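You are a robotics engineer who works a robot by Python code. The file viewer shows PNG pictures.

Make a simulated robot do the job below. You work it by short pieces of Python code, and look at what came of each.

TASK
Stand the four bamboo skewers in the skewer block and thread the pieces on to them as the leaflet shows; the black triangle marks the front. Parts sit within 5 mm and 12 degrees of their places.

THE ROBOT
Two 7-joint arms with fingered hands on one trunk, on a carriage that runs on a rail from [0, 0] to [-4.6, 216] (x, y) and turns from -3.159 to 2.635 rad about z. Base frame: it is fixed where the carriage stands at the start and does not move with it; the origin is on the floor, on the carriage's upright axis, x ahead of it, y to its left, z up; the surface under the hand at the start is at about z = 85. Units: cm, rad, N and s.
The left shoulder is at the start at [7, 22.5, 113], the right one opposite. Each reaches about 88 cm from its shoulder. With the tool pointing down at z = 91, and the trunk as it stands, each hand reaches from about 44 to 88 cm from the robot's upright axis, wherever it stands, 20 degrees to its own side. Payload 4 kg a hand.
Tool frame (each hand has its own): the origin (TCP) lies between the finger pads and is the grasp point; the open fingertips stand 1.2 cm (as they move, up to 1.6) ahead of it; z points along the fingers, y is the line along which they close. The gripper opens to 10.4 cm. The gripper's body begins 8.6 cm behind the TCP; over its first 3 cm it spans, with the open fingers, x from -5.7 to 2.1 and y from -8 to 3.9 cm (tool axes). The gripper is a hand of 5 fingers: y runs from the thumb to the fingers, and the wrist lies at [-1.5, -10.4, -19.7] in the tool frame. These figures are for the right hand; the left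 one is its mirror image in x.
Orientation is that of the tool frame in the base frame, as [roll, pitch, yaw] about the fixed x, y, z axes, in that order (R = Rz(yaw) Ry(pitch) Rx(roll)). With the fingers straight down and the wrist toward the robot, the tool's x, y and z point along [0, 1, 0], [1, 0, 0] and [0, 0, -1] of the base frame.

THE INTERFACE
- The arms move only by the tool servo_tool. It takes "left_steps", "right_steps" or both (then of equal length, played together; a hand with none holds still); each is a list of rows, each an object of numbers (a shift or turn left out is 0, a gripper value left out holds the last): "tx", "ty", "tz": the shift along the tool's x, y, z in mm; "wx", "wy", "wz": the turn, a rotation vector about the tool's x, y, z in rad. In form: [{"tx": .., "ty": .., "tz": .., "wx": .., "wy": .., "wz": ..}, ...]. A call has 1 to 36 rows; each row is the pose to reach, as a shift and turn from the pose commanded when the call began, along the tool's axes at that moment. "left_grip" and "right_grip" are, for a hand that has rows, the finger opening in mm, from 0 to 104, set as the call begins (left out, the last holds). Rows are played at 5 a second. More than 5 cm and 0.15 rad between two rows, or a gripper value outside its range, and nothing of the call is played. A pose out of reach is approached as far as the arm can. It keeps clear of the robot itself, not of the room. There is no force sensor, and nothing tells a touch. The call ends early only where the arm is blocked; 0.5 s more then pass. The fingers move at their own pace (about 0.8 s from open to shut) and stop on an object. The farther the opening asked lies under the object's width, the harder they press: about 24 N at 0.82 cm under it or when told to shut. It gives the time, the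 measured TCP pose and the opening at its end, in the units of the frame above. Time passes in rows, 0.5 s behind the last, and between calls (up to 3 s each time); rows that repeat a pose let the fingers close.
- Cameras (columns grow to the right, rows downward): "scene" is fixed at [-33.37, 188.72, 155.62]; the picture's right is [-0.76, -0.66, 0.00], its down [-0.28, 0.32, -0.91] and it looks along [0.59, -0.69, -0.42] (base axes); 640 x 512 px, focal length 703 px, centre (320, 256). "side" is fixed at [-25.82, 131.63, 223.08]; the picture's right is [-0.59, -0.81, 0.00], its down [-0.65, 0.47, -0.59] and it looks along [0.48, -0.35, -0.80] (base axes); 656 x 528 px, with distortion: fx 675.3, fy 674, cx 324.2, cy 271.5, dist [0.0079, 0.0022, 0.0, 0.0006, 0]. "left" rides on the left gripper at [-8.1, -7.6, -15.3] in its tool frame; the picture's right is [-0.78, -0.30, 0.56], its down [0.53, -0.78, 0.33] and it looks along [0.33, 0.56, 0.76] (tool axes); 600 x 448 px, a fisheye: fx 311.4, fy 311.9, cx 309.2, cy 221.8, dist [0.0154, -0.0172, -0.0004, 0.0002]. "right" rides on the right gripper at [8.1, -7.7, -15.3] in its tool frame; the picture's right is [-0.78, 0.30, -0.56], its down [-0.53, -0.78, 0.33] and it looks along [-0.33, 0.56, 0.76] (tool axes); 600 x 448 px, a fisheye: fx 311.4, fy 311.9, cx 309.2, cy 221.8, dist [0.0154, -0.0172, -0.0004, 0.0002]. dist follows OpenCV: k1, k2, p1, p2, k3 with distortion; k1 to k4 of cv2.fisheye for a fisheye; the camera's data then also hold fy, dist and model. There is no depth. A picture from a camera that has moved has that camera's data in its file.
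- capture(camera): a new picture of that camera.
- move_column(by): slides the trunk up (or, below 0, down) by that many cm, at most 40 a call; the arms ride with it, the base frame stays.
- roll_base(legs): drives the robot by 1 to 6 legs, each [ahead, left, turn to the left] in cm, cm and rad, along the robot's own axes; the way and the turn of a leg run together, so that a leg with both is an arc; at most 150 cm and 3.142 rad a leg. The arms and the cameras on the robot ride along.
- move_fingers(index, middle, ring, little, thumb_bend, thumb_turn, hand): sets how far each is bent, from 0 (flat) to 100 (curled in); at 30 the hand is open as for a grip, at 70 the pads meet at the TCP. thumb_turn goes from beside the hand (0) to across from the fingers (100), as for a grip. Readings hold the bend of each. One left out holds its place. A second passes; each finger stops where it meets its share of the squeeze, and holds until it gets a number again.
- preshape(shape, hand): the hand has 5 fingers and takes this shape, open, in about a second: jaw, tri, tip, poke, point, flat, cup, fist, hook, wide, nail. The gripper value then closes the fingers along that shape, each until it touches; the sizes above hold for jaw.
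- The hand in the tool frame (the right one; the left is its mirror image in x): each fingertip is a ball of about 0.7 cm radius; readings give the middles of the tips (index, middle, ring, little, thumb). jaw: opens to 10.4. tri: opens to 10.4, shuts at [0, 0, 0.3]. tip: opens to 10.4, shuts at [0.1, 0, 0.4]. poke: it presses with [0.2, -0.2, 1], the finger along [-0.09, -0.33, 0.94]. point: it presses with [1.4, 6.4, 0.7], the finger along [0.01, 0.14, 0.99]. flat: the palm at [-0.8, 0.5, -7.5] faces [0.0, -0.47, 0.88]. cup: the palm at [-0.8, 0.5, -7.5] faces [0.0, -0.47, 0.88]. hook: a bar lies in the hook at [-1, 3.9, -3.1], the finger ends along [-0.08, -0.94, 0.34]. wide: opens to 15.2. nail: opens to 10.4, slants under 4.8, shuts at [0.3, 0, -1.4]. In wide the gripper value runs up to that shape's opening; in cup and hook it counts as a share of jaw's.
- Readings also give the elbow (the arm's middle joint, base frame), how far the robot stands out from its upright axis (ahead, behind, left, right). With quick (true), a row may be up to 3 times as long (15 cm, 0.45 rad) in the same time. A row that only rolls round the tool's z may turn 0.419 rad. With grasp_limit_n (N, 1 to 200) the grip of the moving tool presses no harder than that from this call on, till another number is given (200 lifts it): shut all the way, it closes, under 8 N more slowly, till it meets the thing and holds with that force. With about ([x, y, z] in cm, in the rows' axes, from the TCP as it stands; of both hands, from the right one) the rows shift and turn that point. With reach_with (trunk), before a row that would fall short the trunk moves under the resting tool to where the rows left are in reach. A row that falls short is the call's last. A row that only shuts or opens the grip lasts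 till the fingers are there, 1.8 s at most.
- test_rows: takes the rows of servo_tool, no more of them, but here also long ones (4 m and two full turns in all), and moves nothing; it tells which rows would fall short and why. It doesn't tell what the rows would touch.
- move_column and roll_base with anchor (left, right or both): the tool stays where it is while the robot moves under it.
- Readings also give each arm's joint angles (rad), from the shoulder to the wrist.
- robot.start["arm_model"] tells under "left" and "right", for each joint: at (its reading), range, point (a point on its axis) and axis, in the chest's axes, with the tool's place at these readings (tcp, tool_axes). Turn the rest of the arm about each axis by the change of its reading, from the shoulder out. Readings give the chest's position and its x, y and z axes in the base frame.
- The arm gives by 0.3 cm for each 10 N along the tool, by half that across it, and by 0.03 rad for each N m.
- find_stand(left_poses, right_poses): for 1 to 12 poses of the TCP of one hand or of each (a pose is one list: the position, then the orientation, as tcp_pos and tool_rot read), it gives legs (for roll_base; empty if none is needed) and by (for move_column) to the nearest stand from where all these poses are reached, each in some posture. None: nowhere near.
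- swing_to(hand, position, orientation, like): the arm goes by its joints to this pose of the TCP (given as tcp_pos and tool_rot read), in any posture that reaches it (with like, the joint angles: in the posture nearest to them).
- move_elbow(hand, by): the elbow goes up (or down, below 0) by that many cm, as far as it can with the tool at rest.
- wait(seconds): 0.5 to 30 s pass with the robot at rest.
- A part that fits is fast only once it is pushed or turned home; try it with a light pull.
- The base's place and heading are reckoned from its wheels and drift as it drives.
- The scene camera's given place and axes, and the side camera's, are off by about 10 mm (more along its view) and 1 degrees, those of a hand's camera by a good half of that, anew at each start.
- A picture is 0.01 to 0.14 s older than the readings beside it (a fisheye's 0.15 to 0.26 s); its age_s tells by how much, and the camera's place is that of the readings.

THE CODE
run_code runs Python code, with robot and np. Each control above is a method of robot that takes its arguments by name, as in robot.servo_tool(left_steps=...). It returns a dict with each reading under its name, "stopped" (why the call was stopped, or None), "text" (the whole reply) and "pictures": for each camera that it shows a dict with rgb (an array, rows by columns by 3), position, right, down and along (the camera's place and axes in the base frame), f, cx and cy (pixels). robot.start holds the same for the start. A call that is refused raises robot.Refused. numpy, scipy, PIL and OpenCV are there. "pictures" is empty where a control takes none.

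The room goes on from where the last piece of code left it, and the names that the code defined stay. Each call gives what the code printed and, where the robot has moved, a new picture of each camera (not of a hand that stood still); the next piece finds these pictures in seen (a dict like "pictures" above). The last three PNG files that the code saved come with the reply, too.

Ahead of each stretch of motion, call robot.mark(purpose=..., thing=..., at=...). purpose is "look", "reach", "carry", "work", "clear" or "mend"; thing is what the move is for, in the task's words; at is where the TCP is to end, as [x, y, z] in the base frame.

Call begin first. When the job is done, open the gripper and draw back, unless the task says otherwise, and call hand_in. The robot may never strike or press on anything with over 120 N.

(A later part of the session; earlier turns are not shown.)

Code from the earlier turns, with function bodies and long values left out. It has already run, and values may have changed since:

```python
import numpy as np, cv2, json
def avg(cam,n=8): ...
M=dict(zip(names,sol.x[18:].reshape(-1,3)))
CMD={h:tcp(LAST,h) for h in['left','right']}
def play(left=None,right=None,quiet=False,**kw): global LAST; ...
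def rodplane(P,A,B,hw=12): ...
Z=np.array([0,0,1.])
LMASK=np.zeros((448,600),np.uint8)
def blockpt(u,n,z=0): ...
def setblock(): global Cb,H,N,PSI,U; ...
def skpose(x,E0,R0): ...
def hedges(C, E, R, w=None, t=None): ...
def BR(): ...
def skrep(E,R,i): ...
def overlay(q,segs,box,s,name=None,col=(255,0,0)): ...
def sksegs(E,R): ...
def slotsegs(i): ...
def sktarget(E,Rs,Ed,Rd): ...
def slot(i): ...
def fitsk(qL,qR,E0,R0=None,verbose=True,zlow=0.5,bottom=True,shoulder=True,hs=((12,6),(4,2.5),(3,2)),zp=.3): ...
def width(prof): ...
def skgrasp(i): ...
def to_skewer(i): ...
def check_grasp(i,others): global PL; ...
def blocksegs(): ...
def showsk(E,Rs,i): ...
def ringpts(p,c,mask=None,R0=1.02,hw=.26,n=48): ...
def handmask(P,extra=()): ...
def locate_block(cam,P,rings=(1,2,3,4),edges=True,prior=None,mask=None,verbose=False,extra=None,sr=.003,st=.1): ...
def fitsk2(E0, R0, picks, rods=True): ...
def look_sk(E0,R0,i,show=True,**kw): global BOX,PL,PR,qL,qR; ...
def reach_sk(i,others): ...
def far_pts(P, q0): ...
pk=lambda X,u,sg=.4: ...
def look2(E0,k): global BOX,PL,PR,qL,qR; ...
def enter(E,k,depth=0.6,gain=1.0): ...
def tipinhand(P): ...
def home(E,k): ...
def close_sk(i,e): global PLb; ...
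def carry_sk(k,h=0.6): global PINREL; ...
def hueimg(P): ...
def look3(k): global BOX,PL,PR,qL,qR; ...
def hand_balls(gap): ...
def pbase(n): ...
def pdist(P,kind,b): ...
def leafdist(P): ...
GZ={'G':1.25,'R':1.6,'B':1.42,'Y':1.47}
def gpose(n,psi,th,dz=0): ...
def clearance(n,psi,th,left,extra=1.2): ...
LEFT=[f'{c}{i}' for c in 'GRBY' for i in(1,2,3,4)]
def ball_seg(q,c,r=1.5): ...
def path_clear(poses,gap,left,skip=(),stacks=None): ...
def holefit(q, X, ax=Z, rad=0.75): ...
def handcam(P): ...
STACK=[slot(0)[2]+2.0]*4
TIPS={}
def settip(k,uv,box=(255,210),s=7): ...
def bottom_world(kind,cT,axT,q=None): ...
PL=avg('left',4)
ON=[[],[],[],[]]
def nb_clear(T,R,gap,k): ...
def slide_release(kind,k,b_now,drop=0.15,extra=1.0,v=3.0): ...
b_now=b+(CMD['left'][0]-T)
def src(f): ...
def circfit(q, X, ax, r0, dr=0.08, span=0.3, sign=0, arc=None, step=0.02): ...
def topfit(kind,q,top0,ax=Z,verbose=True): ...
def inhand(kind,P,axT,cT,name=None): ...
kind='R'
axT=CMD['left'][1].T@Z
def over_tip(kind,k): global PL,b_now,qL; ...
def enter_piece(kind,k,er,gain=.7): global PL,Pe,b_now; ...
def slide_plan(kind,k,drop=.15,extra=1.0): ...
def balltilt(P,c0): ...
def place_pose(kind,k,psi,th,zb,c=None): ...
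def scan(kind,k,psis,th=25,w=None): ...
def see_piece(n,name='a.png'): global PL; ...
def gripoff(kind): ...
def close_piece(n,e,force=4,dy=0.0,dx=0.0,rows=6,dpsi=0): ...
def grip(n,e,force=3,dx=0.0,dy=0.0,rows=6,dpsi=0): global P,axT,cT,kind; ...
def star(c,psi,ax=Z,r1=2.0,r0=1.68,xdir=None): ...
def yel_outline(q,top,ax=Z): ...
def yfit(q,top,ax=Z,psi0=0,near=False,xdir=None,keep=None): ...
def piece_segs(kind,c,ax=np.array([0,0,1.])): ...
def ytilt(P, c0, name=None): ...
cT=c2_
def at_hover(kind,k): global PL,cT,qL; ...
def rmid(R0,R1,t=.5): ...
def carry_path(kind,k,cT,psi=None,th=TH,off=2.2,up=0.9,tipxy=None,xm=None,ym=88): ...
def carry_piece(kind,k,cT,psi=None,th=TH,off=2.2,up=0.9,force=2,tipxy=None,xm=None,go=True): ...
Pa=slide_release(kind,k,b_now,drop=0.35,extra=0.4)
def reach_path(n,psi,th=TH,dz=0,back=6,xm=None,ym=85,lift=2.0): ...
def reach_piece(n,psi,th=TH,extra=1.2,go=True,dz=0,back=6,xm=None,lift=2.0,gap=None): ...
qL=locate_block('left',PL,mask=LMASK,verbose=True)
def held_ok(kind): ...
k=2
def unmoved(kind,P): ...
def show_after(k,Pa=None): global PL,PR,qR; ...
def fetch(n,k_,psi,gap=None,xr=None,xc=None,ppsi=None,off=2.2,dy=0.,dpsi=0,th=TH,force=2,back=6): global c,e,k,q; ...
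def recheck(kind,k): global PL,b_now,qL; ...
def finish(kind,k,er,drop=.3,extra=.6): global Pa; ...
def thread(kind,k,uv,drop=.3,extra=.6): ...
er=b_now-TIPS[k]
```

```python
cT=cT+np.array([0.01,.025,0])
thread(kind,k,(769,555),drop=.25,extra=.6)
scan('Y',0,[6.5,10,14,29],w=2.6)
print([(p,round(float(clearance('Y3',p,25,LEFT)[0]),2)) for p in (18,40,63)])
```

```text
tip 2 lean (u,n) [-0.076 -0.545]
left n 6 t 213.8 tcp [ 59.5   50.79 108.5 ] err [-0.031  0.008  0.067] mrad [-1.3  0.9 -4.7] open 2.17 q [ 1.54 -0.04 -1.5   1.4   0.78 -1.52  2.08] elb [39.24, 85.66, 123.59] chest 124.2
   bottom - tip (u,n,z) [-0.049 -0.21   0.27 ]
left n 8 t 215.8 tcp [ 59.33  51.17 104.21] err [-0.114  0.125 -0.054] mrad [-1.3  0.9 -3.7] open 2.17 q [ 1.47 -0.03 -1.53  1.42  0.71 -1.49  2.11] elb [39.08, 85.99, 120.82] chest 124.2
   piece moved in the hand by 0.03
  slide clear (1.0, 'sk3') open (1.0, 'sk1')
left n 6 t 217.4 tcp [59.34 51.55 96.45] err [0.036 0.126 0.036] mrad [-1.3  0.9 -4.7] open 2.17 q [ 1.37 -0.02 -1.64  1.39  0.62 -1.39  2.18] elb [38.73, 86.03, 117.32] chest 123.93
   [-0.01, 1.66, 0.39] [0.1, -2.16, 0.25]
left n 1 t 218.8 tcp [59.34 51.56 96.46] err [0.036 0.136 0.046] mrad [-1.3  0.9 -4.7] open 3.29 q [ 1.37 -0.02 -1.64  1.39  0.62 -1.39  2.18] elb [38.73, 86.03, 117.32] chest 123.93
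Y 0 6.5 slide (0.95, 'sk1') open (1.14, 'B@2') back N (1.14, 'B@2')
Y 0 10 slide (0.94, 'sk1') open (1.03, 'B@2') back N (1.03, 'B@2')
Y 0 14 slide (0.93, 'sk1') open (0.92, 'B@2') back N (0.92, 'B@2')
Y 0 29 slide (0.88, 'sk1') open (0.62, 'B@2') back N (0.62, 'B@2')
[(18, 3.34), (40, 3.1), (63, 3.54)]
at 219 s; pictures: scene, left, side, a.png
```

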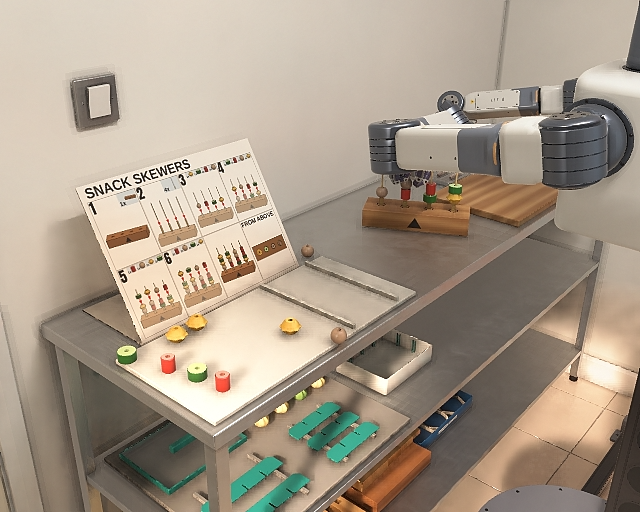

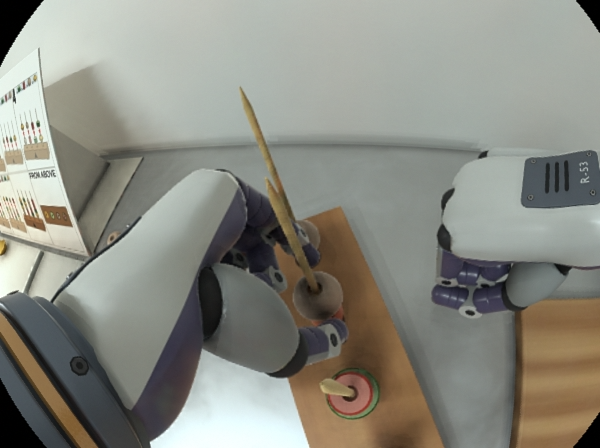

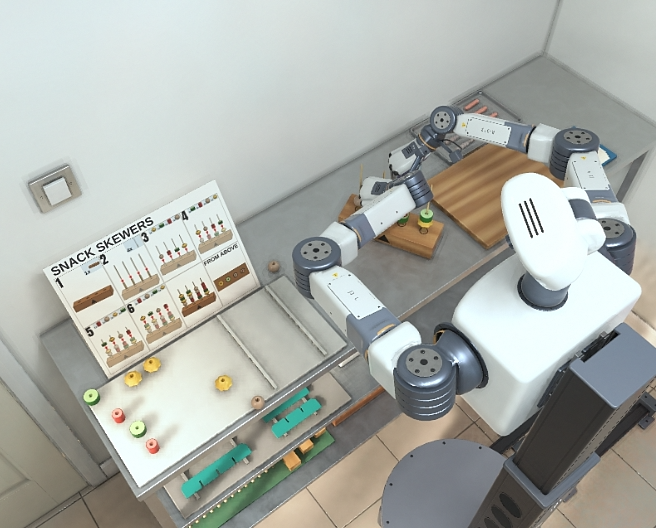

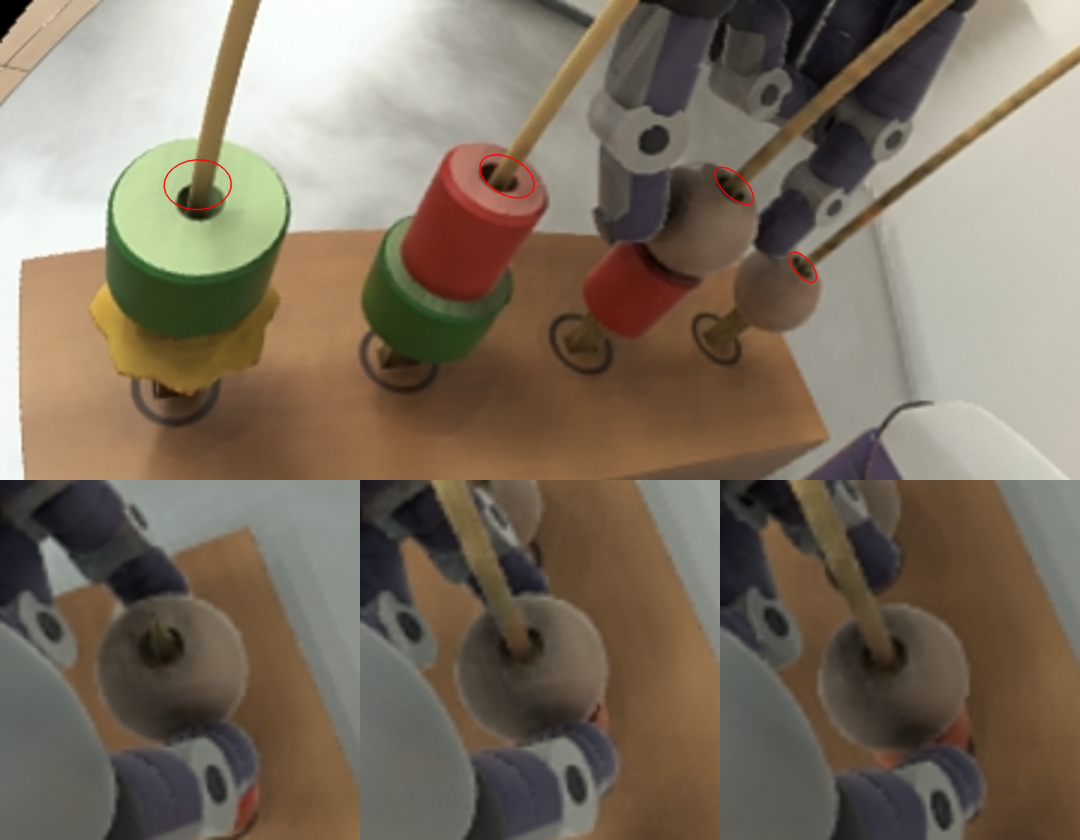

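```python
cl=nb_clear(*CMD['left'],4.7,1); print(cl)
if cl[0]>.2:
    fetch('Y3',0,18,gap=4.7,ppsi=9,off=2.6,force=2.5,dy=.1)
```

```text
(0.67, 'sk1')
Y3 20 every row is in reach clear (3.57, 'B3') own (0.23, 'Y3') block [(0.76, 'B@2'), (2.53, 'B@2'), (5.79, 'B@2'), (9.0, '')]
left n 20 t 223.1 tcp [ 43.48 109.37  87.57] err [0.08  0.079 0.021] mrad [-2.1 -2.2  1.7] open 4.29 q [ 1.2   1.61 -1.85  1.91  0.84 -0.24  1.27] elb [5.3, 122.71, 123.49] chest 123.97
   hole r 0.40 sc 2.80 vs blob [ 0.05 -0.01  0.  ]
  moved from map [-0.038 -0.123  0.   ] centre - pin (y,x0,z) [-0.099 -0.104  0.077]
left n 6 t 224.5 tcp [ 43.44 109.29  87.79] err [0.102 0.129 0.224] mrad [-0.2 -1.6  1.7] open 2.28 q [ 1.21  1.61 -1.84  1.92  0.84 -0.24  1.28] elb [5.3, 122.71, 123.49] chest 123.97
  shift [-0.062 -0.13   0.017] tips [-0.08  1.96  0.43  0.04 -2.09  0.23] gap 4.05
   hole r 0.40 sc 2.66 vs blob [-0.03  0.05  0.01]
   in hand (y,x0,ax) [-0.046  0.09   0.06 ]
   held ok 2.28
19 every row is in reach clear (2.88, 'sk1')
left n 19 t 228.8 tcp [ 62.74  57.12 109.17] err [-0.224  0.111  0.068] mrad [-3.1 -3.8  0.6] open 2.12 q [ 1.63  0.23 -1.57  1.49  0.99 -1.13  1.7 ] elb [38.86, 94.69, 126.11] chest 123.82
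  tips [-0.08  1.96  0.43  0.   -2.14  0.45]
   hole r 0.40 sc 2.55 vs blob [-0.07  0.06  0.03]
   in hand (y,x0,ax) [-0.112  0.031  0.06 ]
   creep [-0.053 -0.065  0.025]
   rim - hole-based centre (y,x0) [ 0.029 -0.011] r 1.85 lobes from tool y 23.8 cost 0.053
 ring1 16 0.15 ring4 8 0.04 edge 20 -0.02 edge 20 0.11 edge 5 0.35
   left [ 0.486  0.323  0.204  0.011  0.006 -0.063] 2.82
   expected tip px [693.03  467.243] axis [-0.003  0.003  1.   ]
at 229 s; pictures: scene, left, side, a.png, b.png
```

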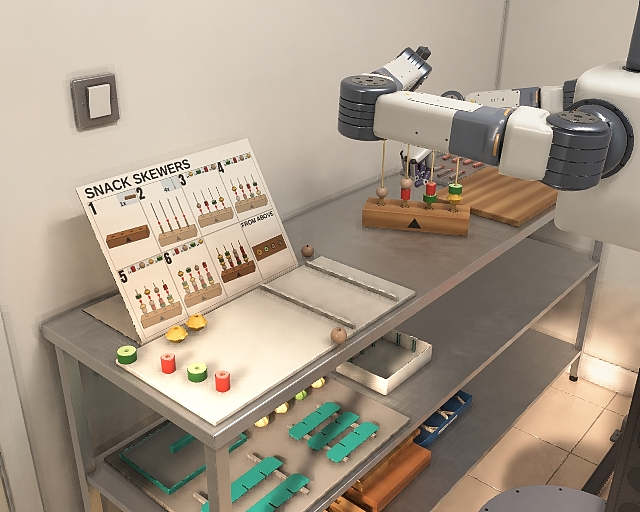

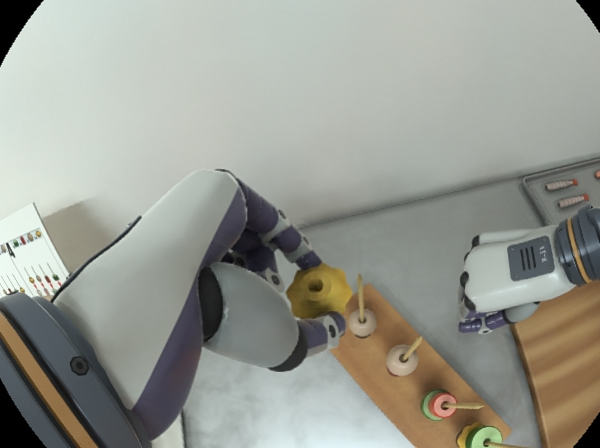

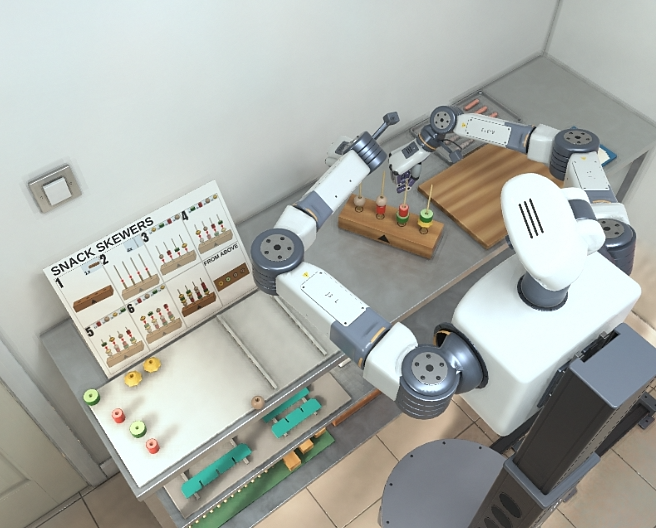

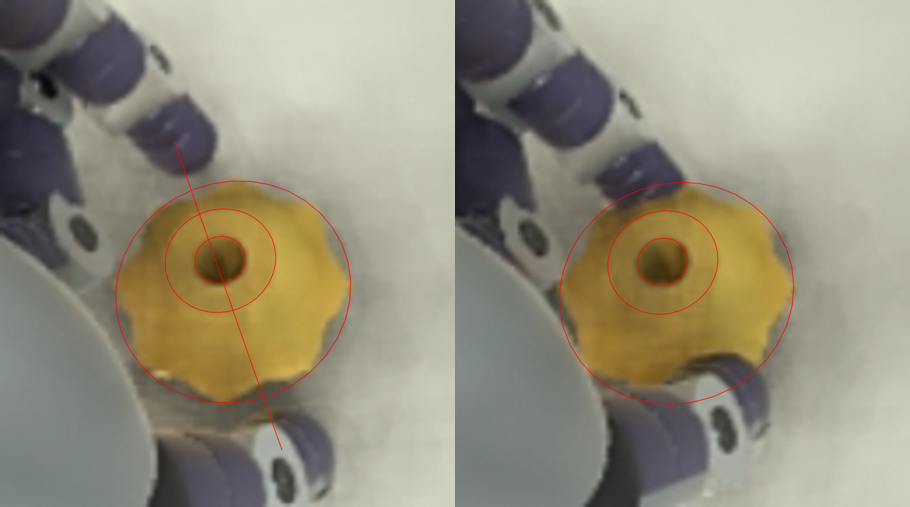

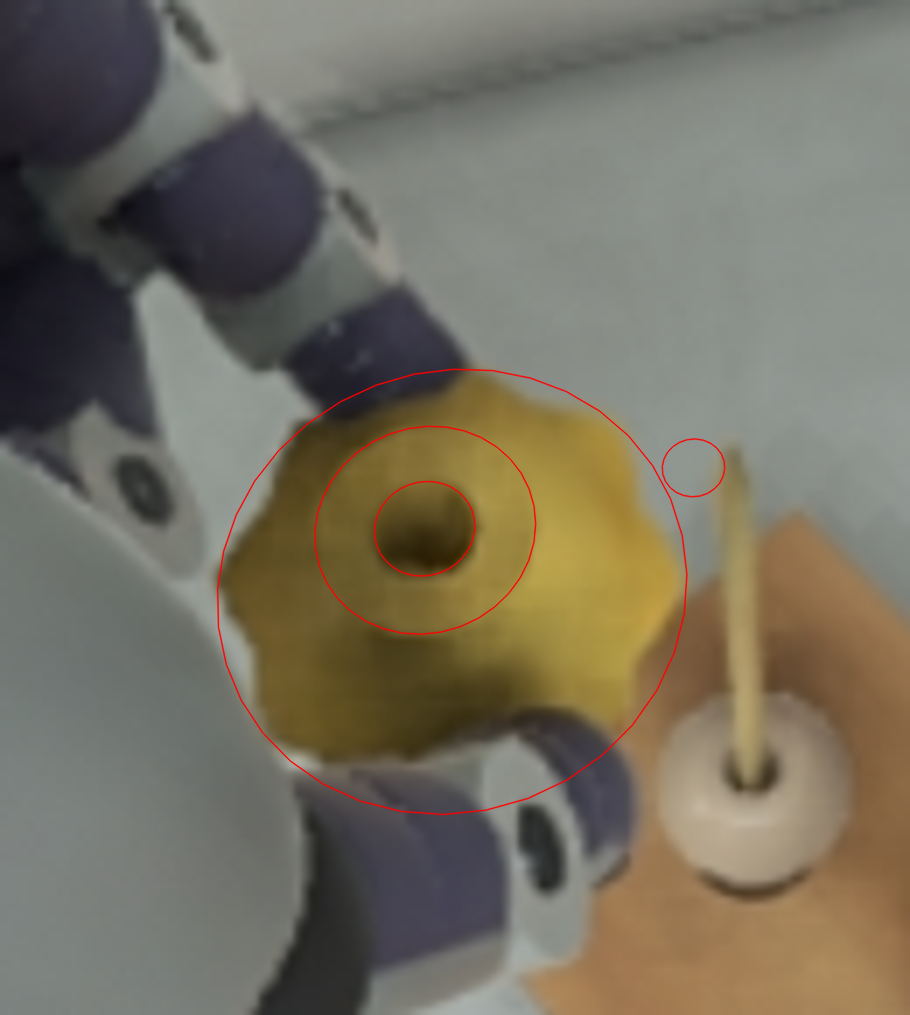

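```python
cT=cT+np.array([0,.03,0])
thread(kind,k,(733,451),drop=.3,extra=.3)
print(ON,STACK)
for n in ['G2','G4','R2','R3']:
    print(n,[(p,round(float(clearance(n,p,25,LEFT)[0]),2),clearance(n,p,25,LEFT)[1]) for p in (20,30,40,50,60,70)])
for n in ['Y1','Y2']:
    print(n,[(p,round(float(clearance(n,p,25,LEFT,.7)[0]),2),clearance(n,p,25,LEFT,.7)[1]) for p in (1,23,46,68)])
```

```text
tip 1 lean (u,n) [-0.163  0.08 ]
left n 6 t 230.3 tcp [ 64.58  54.41 108.48] err [ 0.073  0.113 -0.112] mrad [-0.6 -0.6  0.4] open 2.12 q [ 1.63  0.13 -1.59  1.34  1.01 -1.09  1.66] elb [39.23, 91.35, 125.55] chest 123.57
   bottom - tip (u,n,z) [ 0.199 -0.101  0.416]
left n 8 t 232.1 tcp [ 64.35  54.54 104.27] err [-0.043  0.247  0.015] mrad [-0.6 -0.6  0.4] open 2.12 q [ 1.56  0.13 -1.62  1.35  0.93 -1.06  1.7 ] elb [39.32, 91.16, 123.09] chest 123.57
   rim - hole-based centre (y,x0) [ 0.003 -0.008] r 1.85 lobes from tool y 23.9 cost 0.024
   piece moved in the hand by 0.01
  slide clear (1.02, 'B@2') open (0.89, 'B@2')
left n 7 t 234.0 tcp [64.57 54.45 96.14] err [0.131 0.154 0.015] mrad [-0.6 -0.6  0.4] open 2.32 q [ 1.43  0.12 -1.7   1.29  0.79 -0.95  1.77] elb [38.88, 90.87, 119.24] chest 124.31
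   [-0.08, 1.96, 0.43] [-0.01, -2.03, 0.25]
left n 1 t 235.2 tcp [64.57 54.47 96.16] err [0.131 0.174 0.035] mrad [-0.6 -0.6  0.4] open 4.17 q [ 1.43  0.12 -1.7   1.29  0.79 -0.95  1.77] elb [38.88, 90.87, 119.24] chest 124.31
[['B', 'Y'], ['R', 'B'], ['G', 'R'], ['Y', 'G']] [np.float64(96.92332892612897), np.float64(97.25332892612896), np.float64(96.62332892612896), np.float64(96.32332892612897)]
G2 [(20, 2.61, 'R2'), (30, 2.35, 'R2'), (40, 2.16, 'R2'), (50, 2.09, 'R2'), (60, 2.25, 'R2'), (70, 2.61, 'R2')]
G4 [(20, -0.32, 'R3'), (30, -0.22, 'R3'), (40, 0.08, 'R3'), (50, 0.55, 'R3'), (60, 1.14, 'R3'), (70, 0.89, 'R3')]
R2 [(20, 0.22, 'G4'), (30, 0.16, 'G4'), (40, 0.26, 'G4'), (50, 0.48, 'G4'), (60, 0.81, 'G4'), (70, 1.23, 'G4')]
R3 [(20, 0.71, 'G4'), (30, 1.01, 'G4'), (40, 1.34, 'G4'), (50, 1.71, 'G4'), (60, 2.11, 'G4'), (70, 2.53, 'G4')]
Y1 [(1, 0.57, 'Y2'), (23, 0.19, 'Y2'), (46, 0.3, 'Y2'), (68, -0.04, 'Y2')]
Y2 [(1, 1.39, 'leaf'), (23, 1.57, 'leaf'), (46, 1.0, 'Y1'), (68, -0.16, 'Y1')]
at 235 s; pictures: scene, left, side, a.png
```

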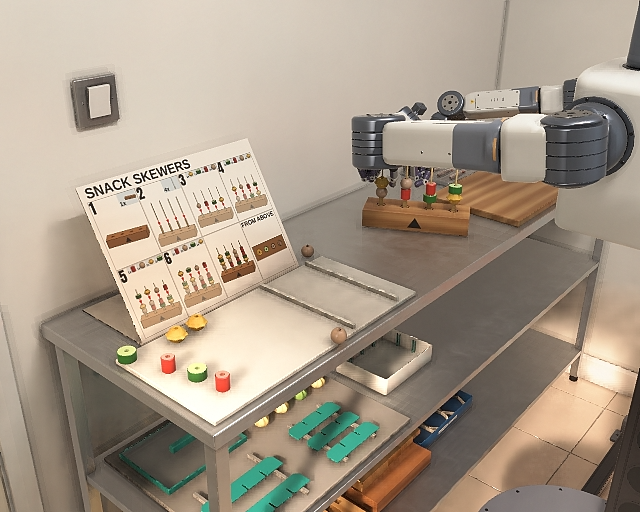

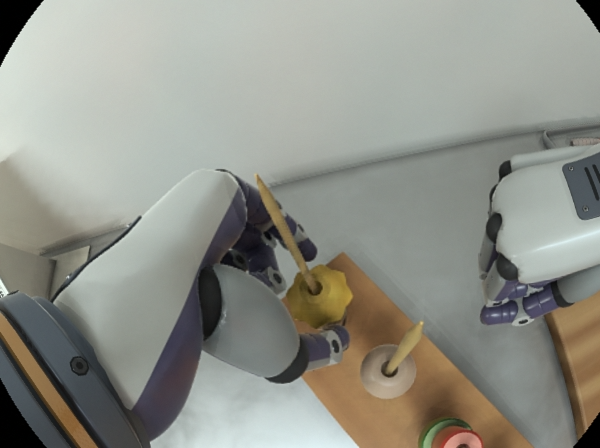

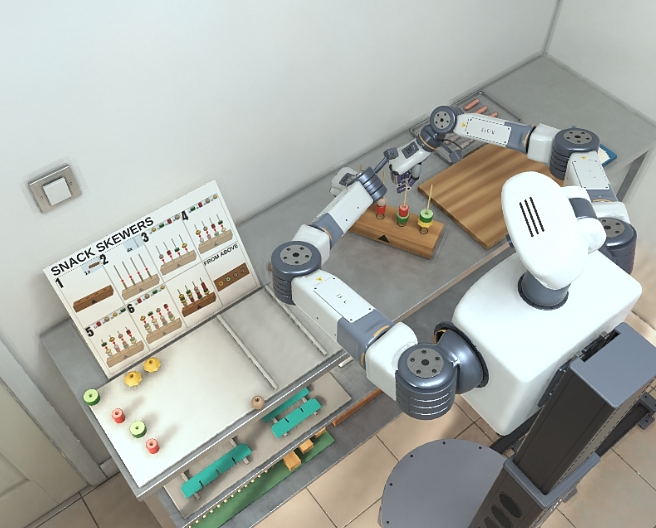

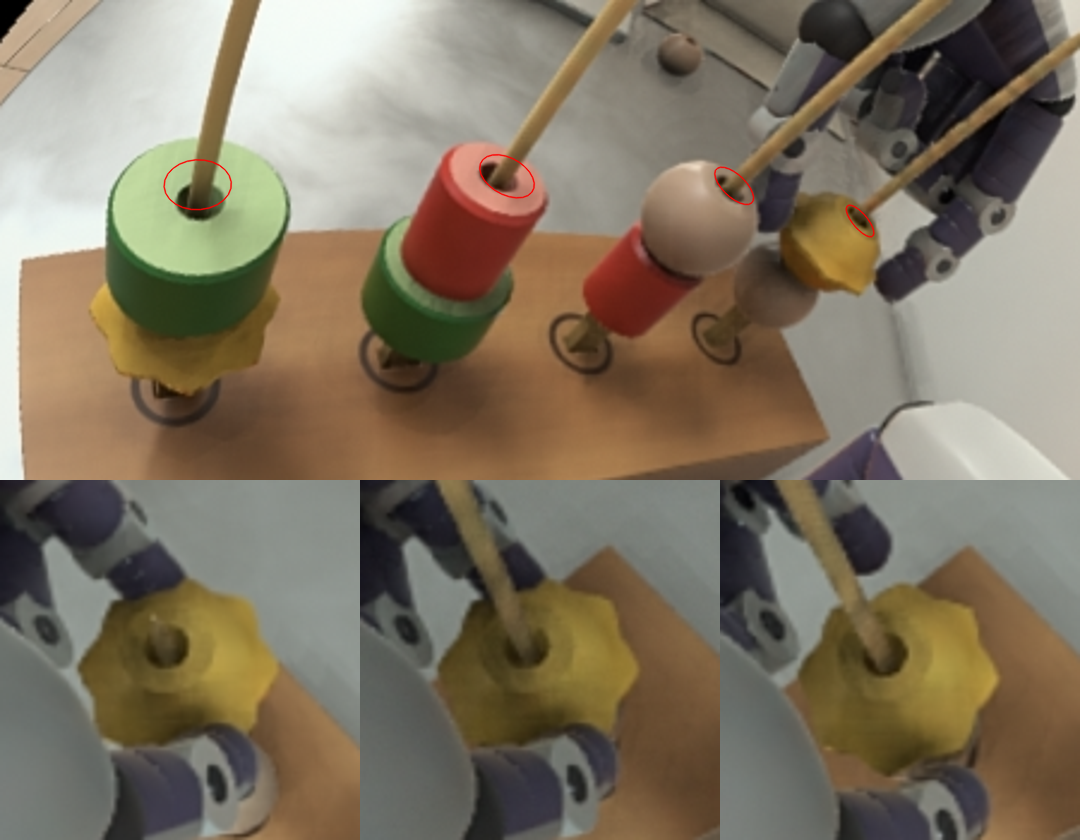

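```python
fetch('R3',3,42,gap=4.3,xc=49,ppsi=33,dy=.08)
```

```text
R3 24 every row is in reach clear (1.22, 'G4') own (0.85, 'R3') block [(0.21, 'Y@1'), (2.17, 'Y@1'), (5.72, 'Y@1'), (9.0, '')]
left n 24 t 240.3 tcp [ 39.75 129.06  87.75] err [0.157 0.055 0.161] mrad [-0.9 -0.  -0.1] open 4.17 q [ 1.25  1.74 -1.92  1.59  1.5  -0.15  0.8 ] elb [1.17, 122.04, 124.72] chest 123.94
   hole r 0.41 sc 2.44 vs blob [ 0.07 -0.06  0.  ] | rim r 1.15 sc 2.90 d [-0.05 -0.03  0.  ]
  moved from map [-0.147 -0.064  0.   ] centre - pin (y,x0,z) [-0.224  0.112 -0.179]
left n 8 t 242.0 tcp [ 39.57 128.99  87.59] err [0.233 0.065 0.08 ] mrad [-0.9 -0.  -0.1] open 1.52 q [ 1.24  1.75 -1.92  1.59  1.49 -0.14  0.81] elb [1.05, 122.32, 124.57] chest 123.94
  shift [-0.256 -0.08  -0.079] tips [-0.01  1.23  0.47 -0.04 -2.1   0.35] gap 3.33
   hole r 0.41 sc 2.53 vs blob [-0.05  0.03  0.02] | rim r 1.17 sc 2.75 d [-0.   -0.08  0.  ]
   in hand (y,x0,ax) [-0.351 -0.087 -0.1  ]
   held ok 1.52
25 every row is in reach clear (2.29, 'sk4')
left n 25 t 247.4 tcp [ 48.14  47.5  109.37] err [ 0.068  0.068 -0.082] mrad [ 0.2 -7.   2. ] open 1.33 q [ 1.66 -0.16 -1.57  1.63  0.92 -1.74  2.44] elb [38.46, 81.91, 126.97] chest 123.94
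  tips [-0.12  1.28  0.52 -0.04 -2.1   0.35]
   hole r 0.40 sc 3.26 vs blob [-0. -0.  0.] | rim r 1.08 sc 2.76 d [ 0.04  0.01 -0.02]
   in hand (y,x0,ax) [-0.268 -0.139 -0.1  ]
   creep [-0.047  0.083  0.022]
 ring2 20 0.08 edge 6 0.29 edge 20 -0.01 edge 20 0.08 edge 11 -0.05
   left [-0.863  0.891 -0.658 -0.02  -0.027  0.009] 2.47
   expected tip px [728.211 614.581] axis [-0.005  0.     1.   ]
at 247 s; pictures: scene, left, side, a.png, b.png
```

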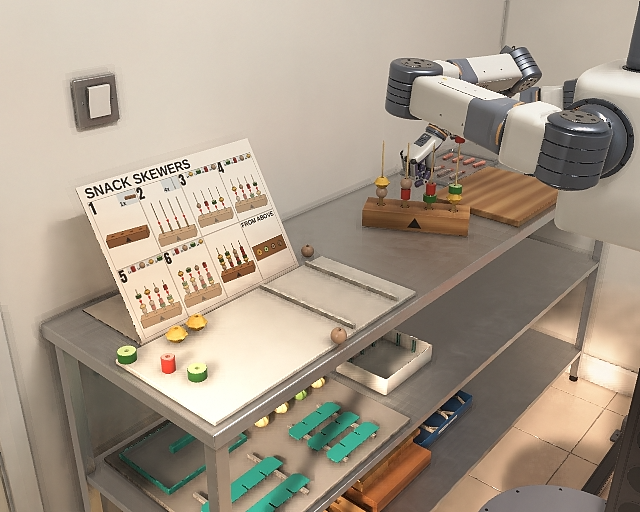

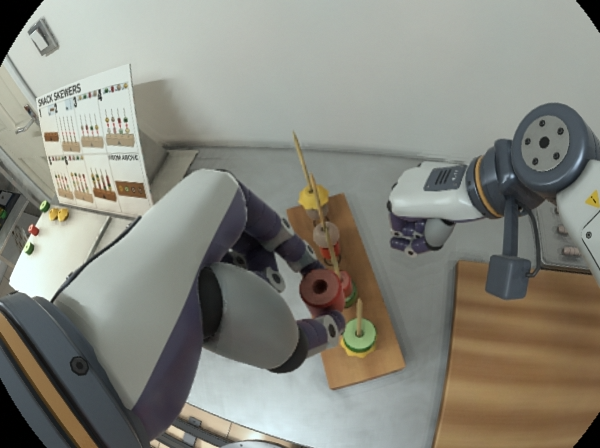

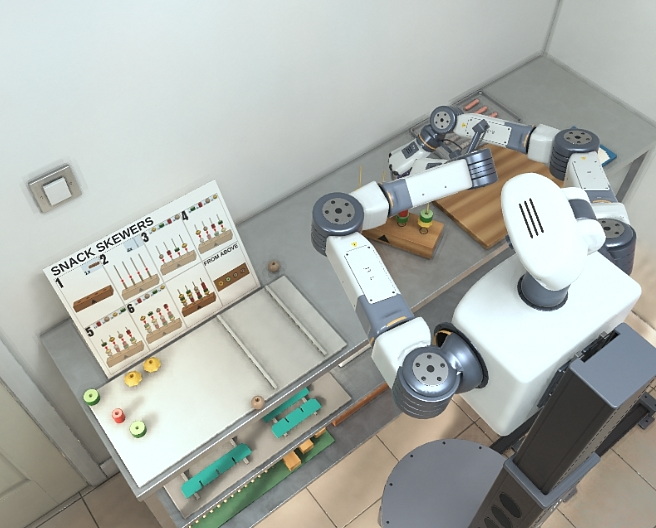

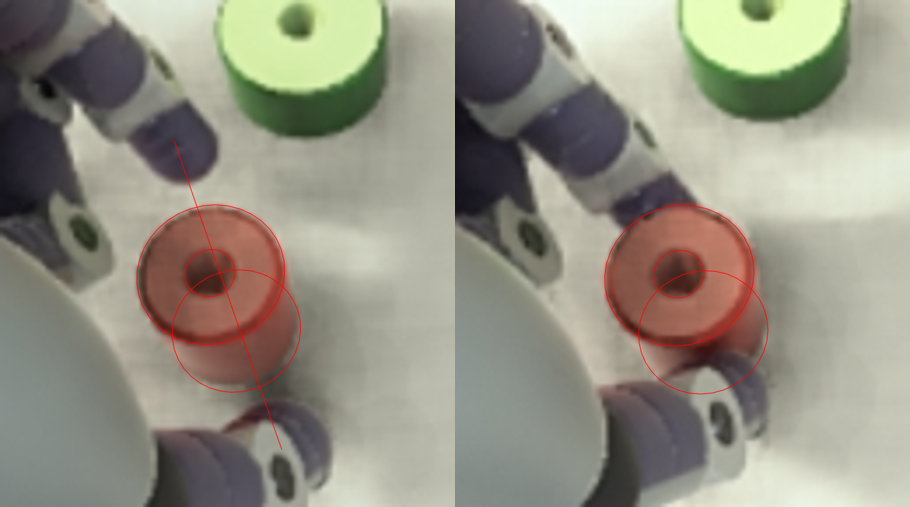

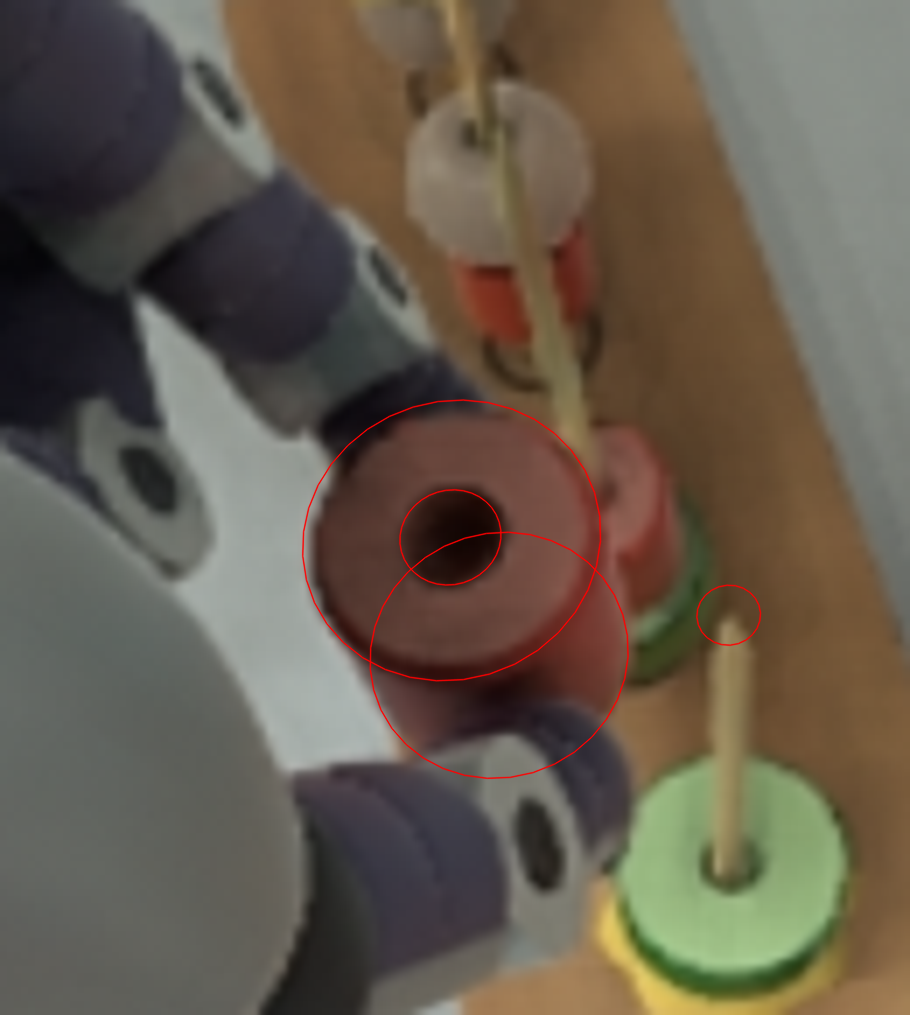

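```python
thread(kind,k,(730,622),drop=.25,extra=1.0)
scan('B',2,[24,29,33],w=2.2)
```

```text
tip 4 lean (u,n) [-0.03  -0.473]
left n 5 t 248.8 tcp [ 49.16  45.56 108.98] err [ 0.114  0.038 -0.024] mrad [ 0.2 -7.   2. ] open 1.33 q [ 1.65 -0.21 -1.58  1.53  0.9  -1.71  2.41] elb [37.94, 79.9, 126.74] chest 123.94
   bottom - tip (u,n,z) [ 0.053 -0.056  0.391]
left n 8 t 250.7 tcp [ 48.94  45.88 104.21] err [-0.002  0.234 -0.102] mrad [ 0.2 -7.   2. ] open 1.33 q [ 1.55 -0.2  -1.62  1.55  0.81 -1.7   2.44] elb [38.39, 80.38, 122.99] chest 123.76
   piece moved in the hand by 0.01
  slide clear (0.56, 'sk4') open (1.07, 'sk4')
left n 6 t 252.0 tcp [48.83 46.03 98.65] err [0.02  0.144 0.118] mrad [ 0.2 -7.   2. ] open 1.33 q [ 1.37 -0.2  -1.64  1.53  0.63 -1.7   2.42] elb [37.49, 80.43, 117.42] chest 123.81
   [-0.12, 1.28, 0.52] [-0.04, -2.1, 0.35]
left n 1 t 253.4 tcp [48.82 46.03 98.65] err [0.01  0.144 0.118] mrad [ 0.2 -7.   2. ] open 3.29 q [ 1.37 -0.2  -1.64  1.53  0.63 -1.7   2.42] elb [37.49, 80.43, 117.42] chest 123.81
B 2 24 slide (0.69, 'sk3') open (1.06, 'R@4') back N (1.06, 'R@4')
B 2 29 slide (0.68, 'sk3') open (0.94, 'R@4') back N (0.94, 'R@4')
B 2 33 slide (0.68, 'sk3') open (0.84, 'R@4') back N (0.84, 'R@4')
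at 253 s; pictures: scene, left, side, a.png
```

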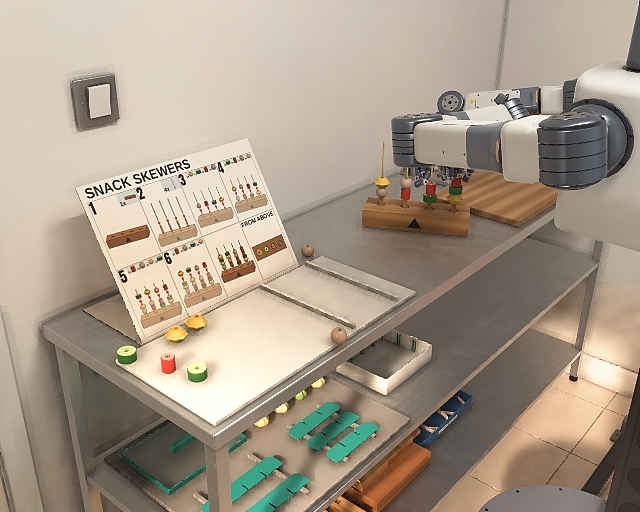

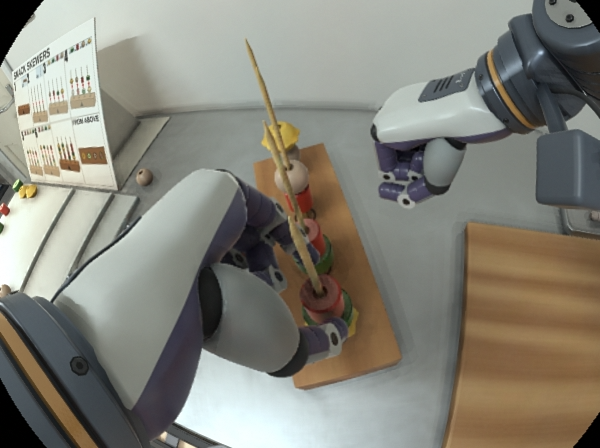

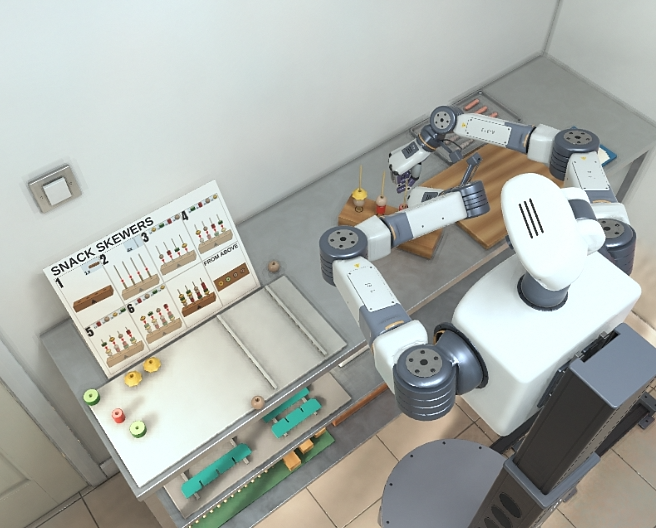

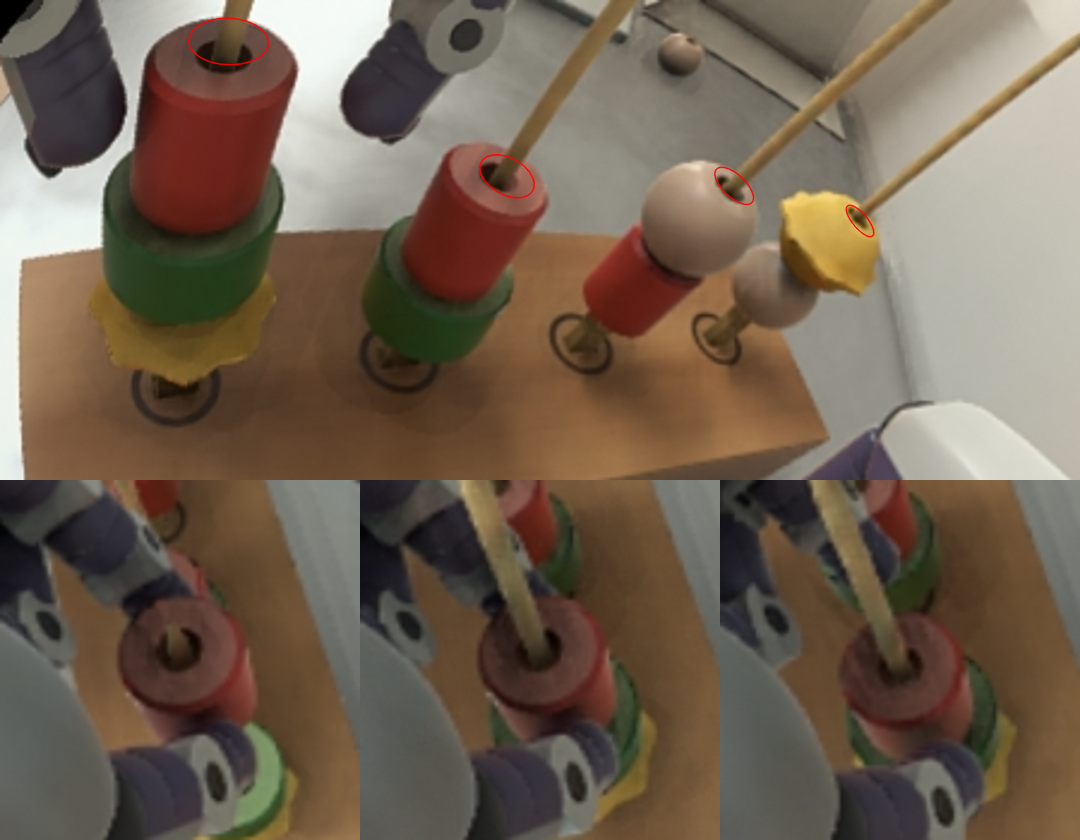

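```python
fetch('B3',2,35,gap=4.3,xr=48,xc=50,dy=.15)
```

```text
B3 20 every row is in reach clear (6.92, 'sk4') own (0.53, 'B3') block [(0.78, 'R@4'), (2.76, 'R@4'), (5.97, 'R@4'), (9.0, '')]
left n 20 t 258.1 tcp [ 34.87 105.71  87.41] err [-0.066  0.09   0.041] mrad [ 3.5 -2.7 -1.7] open 3.97 q [ 1.3   1.76 -2.13  2.28 -0.04 -0.6   2.22] elb [0.26, 122.14, 124.17] chest 124.1
   hole r 0.39 sc 2.52 vs blob [ 0.09 -0.07  0.  ]
  moved from map [-0.061 -0.064  0.   ] centre - pin (y,x0,z) [-0.08  -0.082 -0.007]
left n 6 t 260.1 tcp [ 34.8  105.57  87.34] err [-0.158  0.034 -0.022] mrad [ 1.8 -3.8 -1.7] open 2.35 q [ 1.3   1.76 -2.13  2.28 -0.04 -0.61  2.23] elb [0.32, 122.58, 124.36] chest 124.1
  shift [ 0.022 -0.085 -0.007] tips [ 0.    2.02  0.48  0.03 -1.85  0.29] gap 3.87
   hole r 0.40 sc 2.68 vs blob [-0.06  0.01  0.03]
   in hand (y,x0,ax) [0.266 0.147 0.   ]
   held ok 2.35
20 every row is in reach clear (2.65, 'sk3')
left n 20 t 264.4 tcp [ 52.56  50.59 109.15] err [ 0.047  0.186 -0.002] mrad [0.  2.7 1.9] open 2.22 q [ 1.61 -0.03 -1.54  1.63  0.85 -1.64  2.27] elb [39.37, 85.8, 125.54] chest 124.27
  tips [ 0.03  1.95  0.44 -0.02 -1.93  0.38]
   hole r 0.35 sc 2.96 vs blob [-0.06  0.01  0.03]
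   in hand (y,x0,ax) [0.192 0.081 0.   ]
   creep [-0.06  -0.074  0.028]
   outline centre - hole-based centre (y,x0) [0.032 0.026] r 1.49 sc 2.45
 ring1 8 0.05 ring2 12 0.06 edge 15 0.33 edge 20 -0.17 edge 20 0.04 edge 20 -0.14 edge 8 0.05
   left [ 2.5    2.967 -0.324 -0.036  0.104 -0.093] 8.45
   expected tip px [706.886 549.24 ] axis [ 0.004 -0.002  1.   ]
at 264 s; pictures: scene, left, side, a.png, b.png
```

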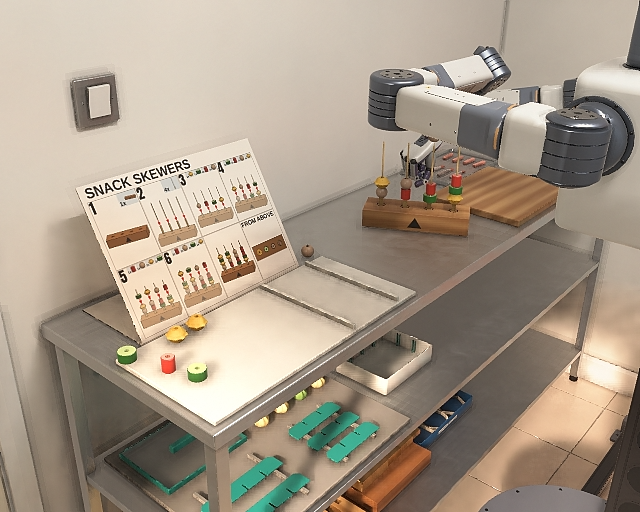

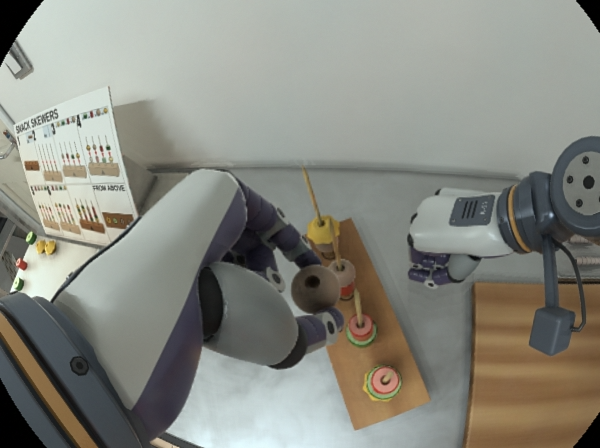

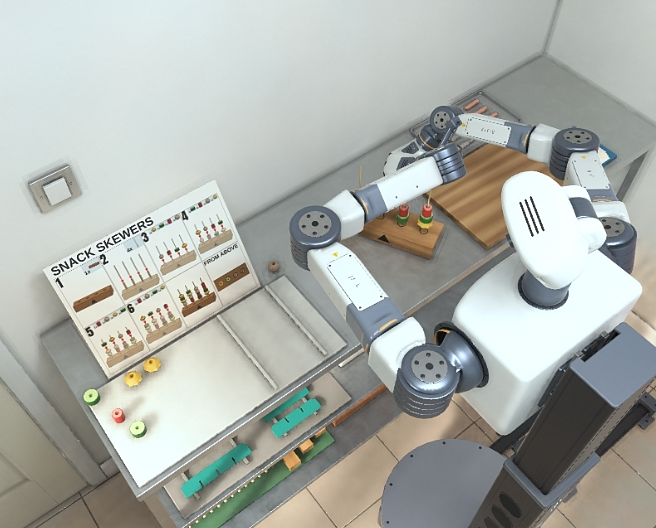

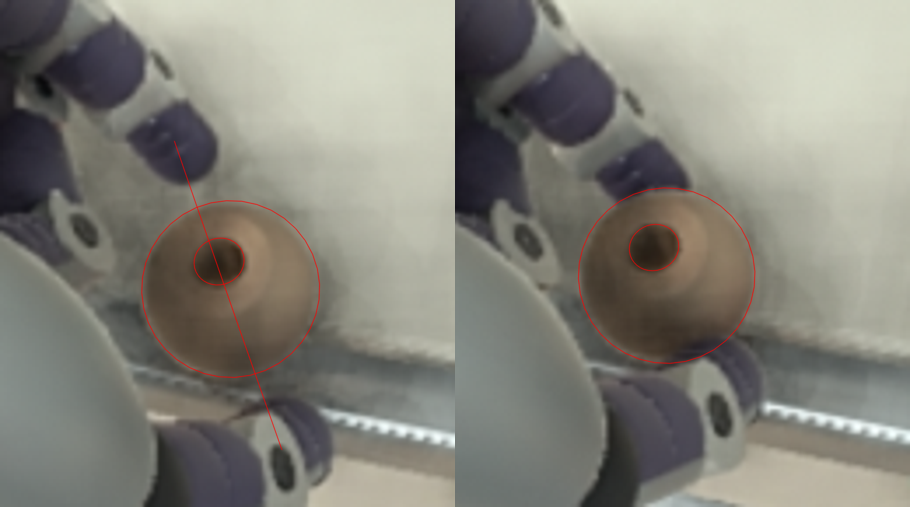

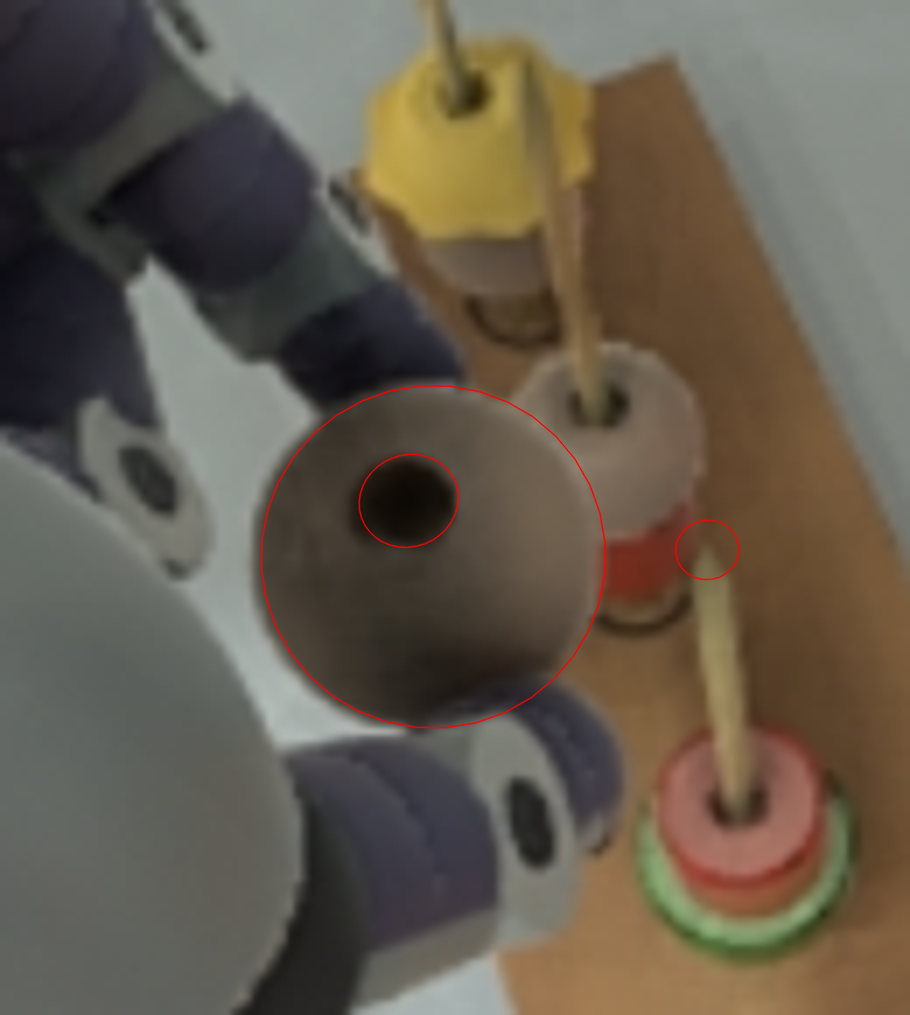

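```python
cT=cT+np.array([0.025,.02,0])
thread(kind,k,(708,550),drop=.25,extra=.6)
scan('Y',1,[6.5,10,14,29],w=2.6)
for n in ['G2','G4']:
    print(n,[(p,round(float(clearance(n,p,25,LEFT)[0]),2),clearance(n,p,25,LEFT)[1]) for p in (20,30,40,50,60,70)])
```

```text
tip 3 lean (u,n) [-0.045  0.212]
left n 6 t 266.0 tcp [ 53.47  48.33 108.69] err [-0.176  0.052  0.047] mrad [-1.7  3.8 -1. ] open 2.22 q [ 1.63 -0.09 -1.57  1.52  0.87 -1.6   2.25] elb [39.08, 83.8, 125.66] chest 123.68
   bottom - tip (u,n,z) [-0.126 -0.318  0.309]
left n 2 t 266.7 tcp [ 53.52  48.74 108.68] err [-0.081  0.123  0.037] mrad [-1.7  3.8 -1. ] open 2.22 q [ 1.63 -0.08 -1.56  1.54  0.87 -1.6   2.26] elb [39.08, 84.3, 125.87] chest 123.68
   bottom - tip (u,n,z) [0.008 0.091 0.355] dx [ 0.038 -0.06  -0.013]
left n 8 t 268.6 tcp [ 53.74  48.46 104.42] err [ 0.08  -0.062  0.032] mrad [-1.7  3.8 -1. ] open 2.22 q [ 1.56 -0.09 -1.62  1.53  0.8  -1.56  2.29] elb [39.32, 83.84, 123.13] chest 123.68
   piece moved in the hand by 0.02
  slide clear (1.0, 'sk3') open (0.81, 'R@4')
left n 6 t 270.1 tcp [53.9  48.56 98.69] err [0.15  0.154 0.182] mrad [-1.7  3.8 -1. ] open 2.22 q [ 1.37 -0.09 -1.61  1.49  0.61 -1.55  2.26] elb [38.54, 83.88, 117.49] chest 124.19
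   [0.03, 1.95, 0.44] [-0.02, -1.93, 0.38]
left n 1 t 271.1 tcp [53.9  48.52 98.67] err [0.15  0.114 0.162] mrad [-1.7  3.8 -1. ] open 3.37 q [ 1.37 -0.09 -1.61  1.49  0.61 -1.55  2.26] elb [38.54, 83.88, 117.49] chest 124.19
Y 1 6.5 slide (0.8, 'sk2') open (0.56, 'sk1') back N (0.56, 'sk1')
Y 1 10 slide (0.82, 'sk2') open (0.56, 'sk1') back N (0.56, 'sk1')
Y 1 14 slide (0.85, 'sk2') open (0.61, 'sk1') back N (0.61, 'sk1')
Y 1 29 slide (0.92, 'sk2') open (0.88, 'B@3') back N (0.88, 'B@3')
G2 [(20, 2.61, 'R2'), (30, 2.35, 'R2'), (40, 2.16, 'R2'), (50, 2.09, 'R2'), (60, 2.25, 'R2'), (70, 2.61, 'R2')]
G4 [(20, -0.07, 'R2'), (30, 0.3, 'R2'), (40, 0.82, 'R2'), (50, 1.29, 'R2'), (60, 1.73, 'R2'), (70, 2.21, 'R2')]
at 271 s; pictures: scene, left, side, a.png
```

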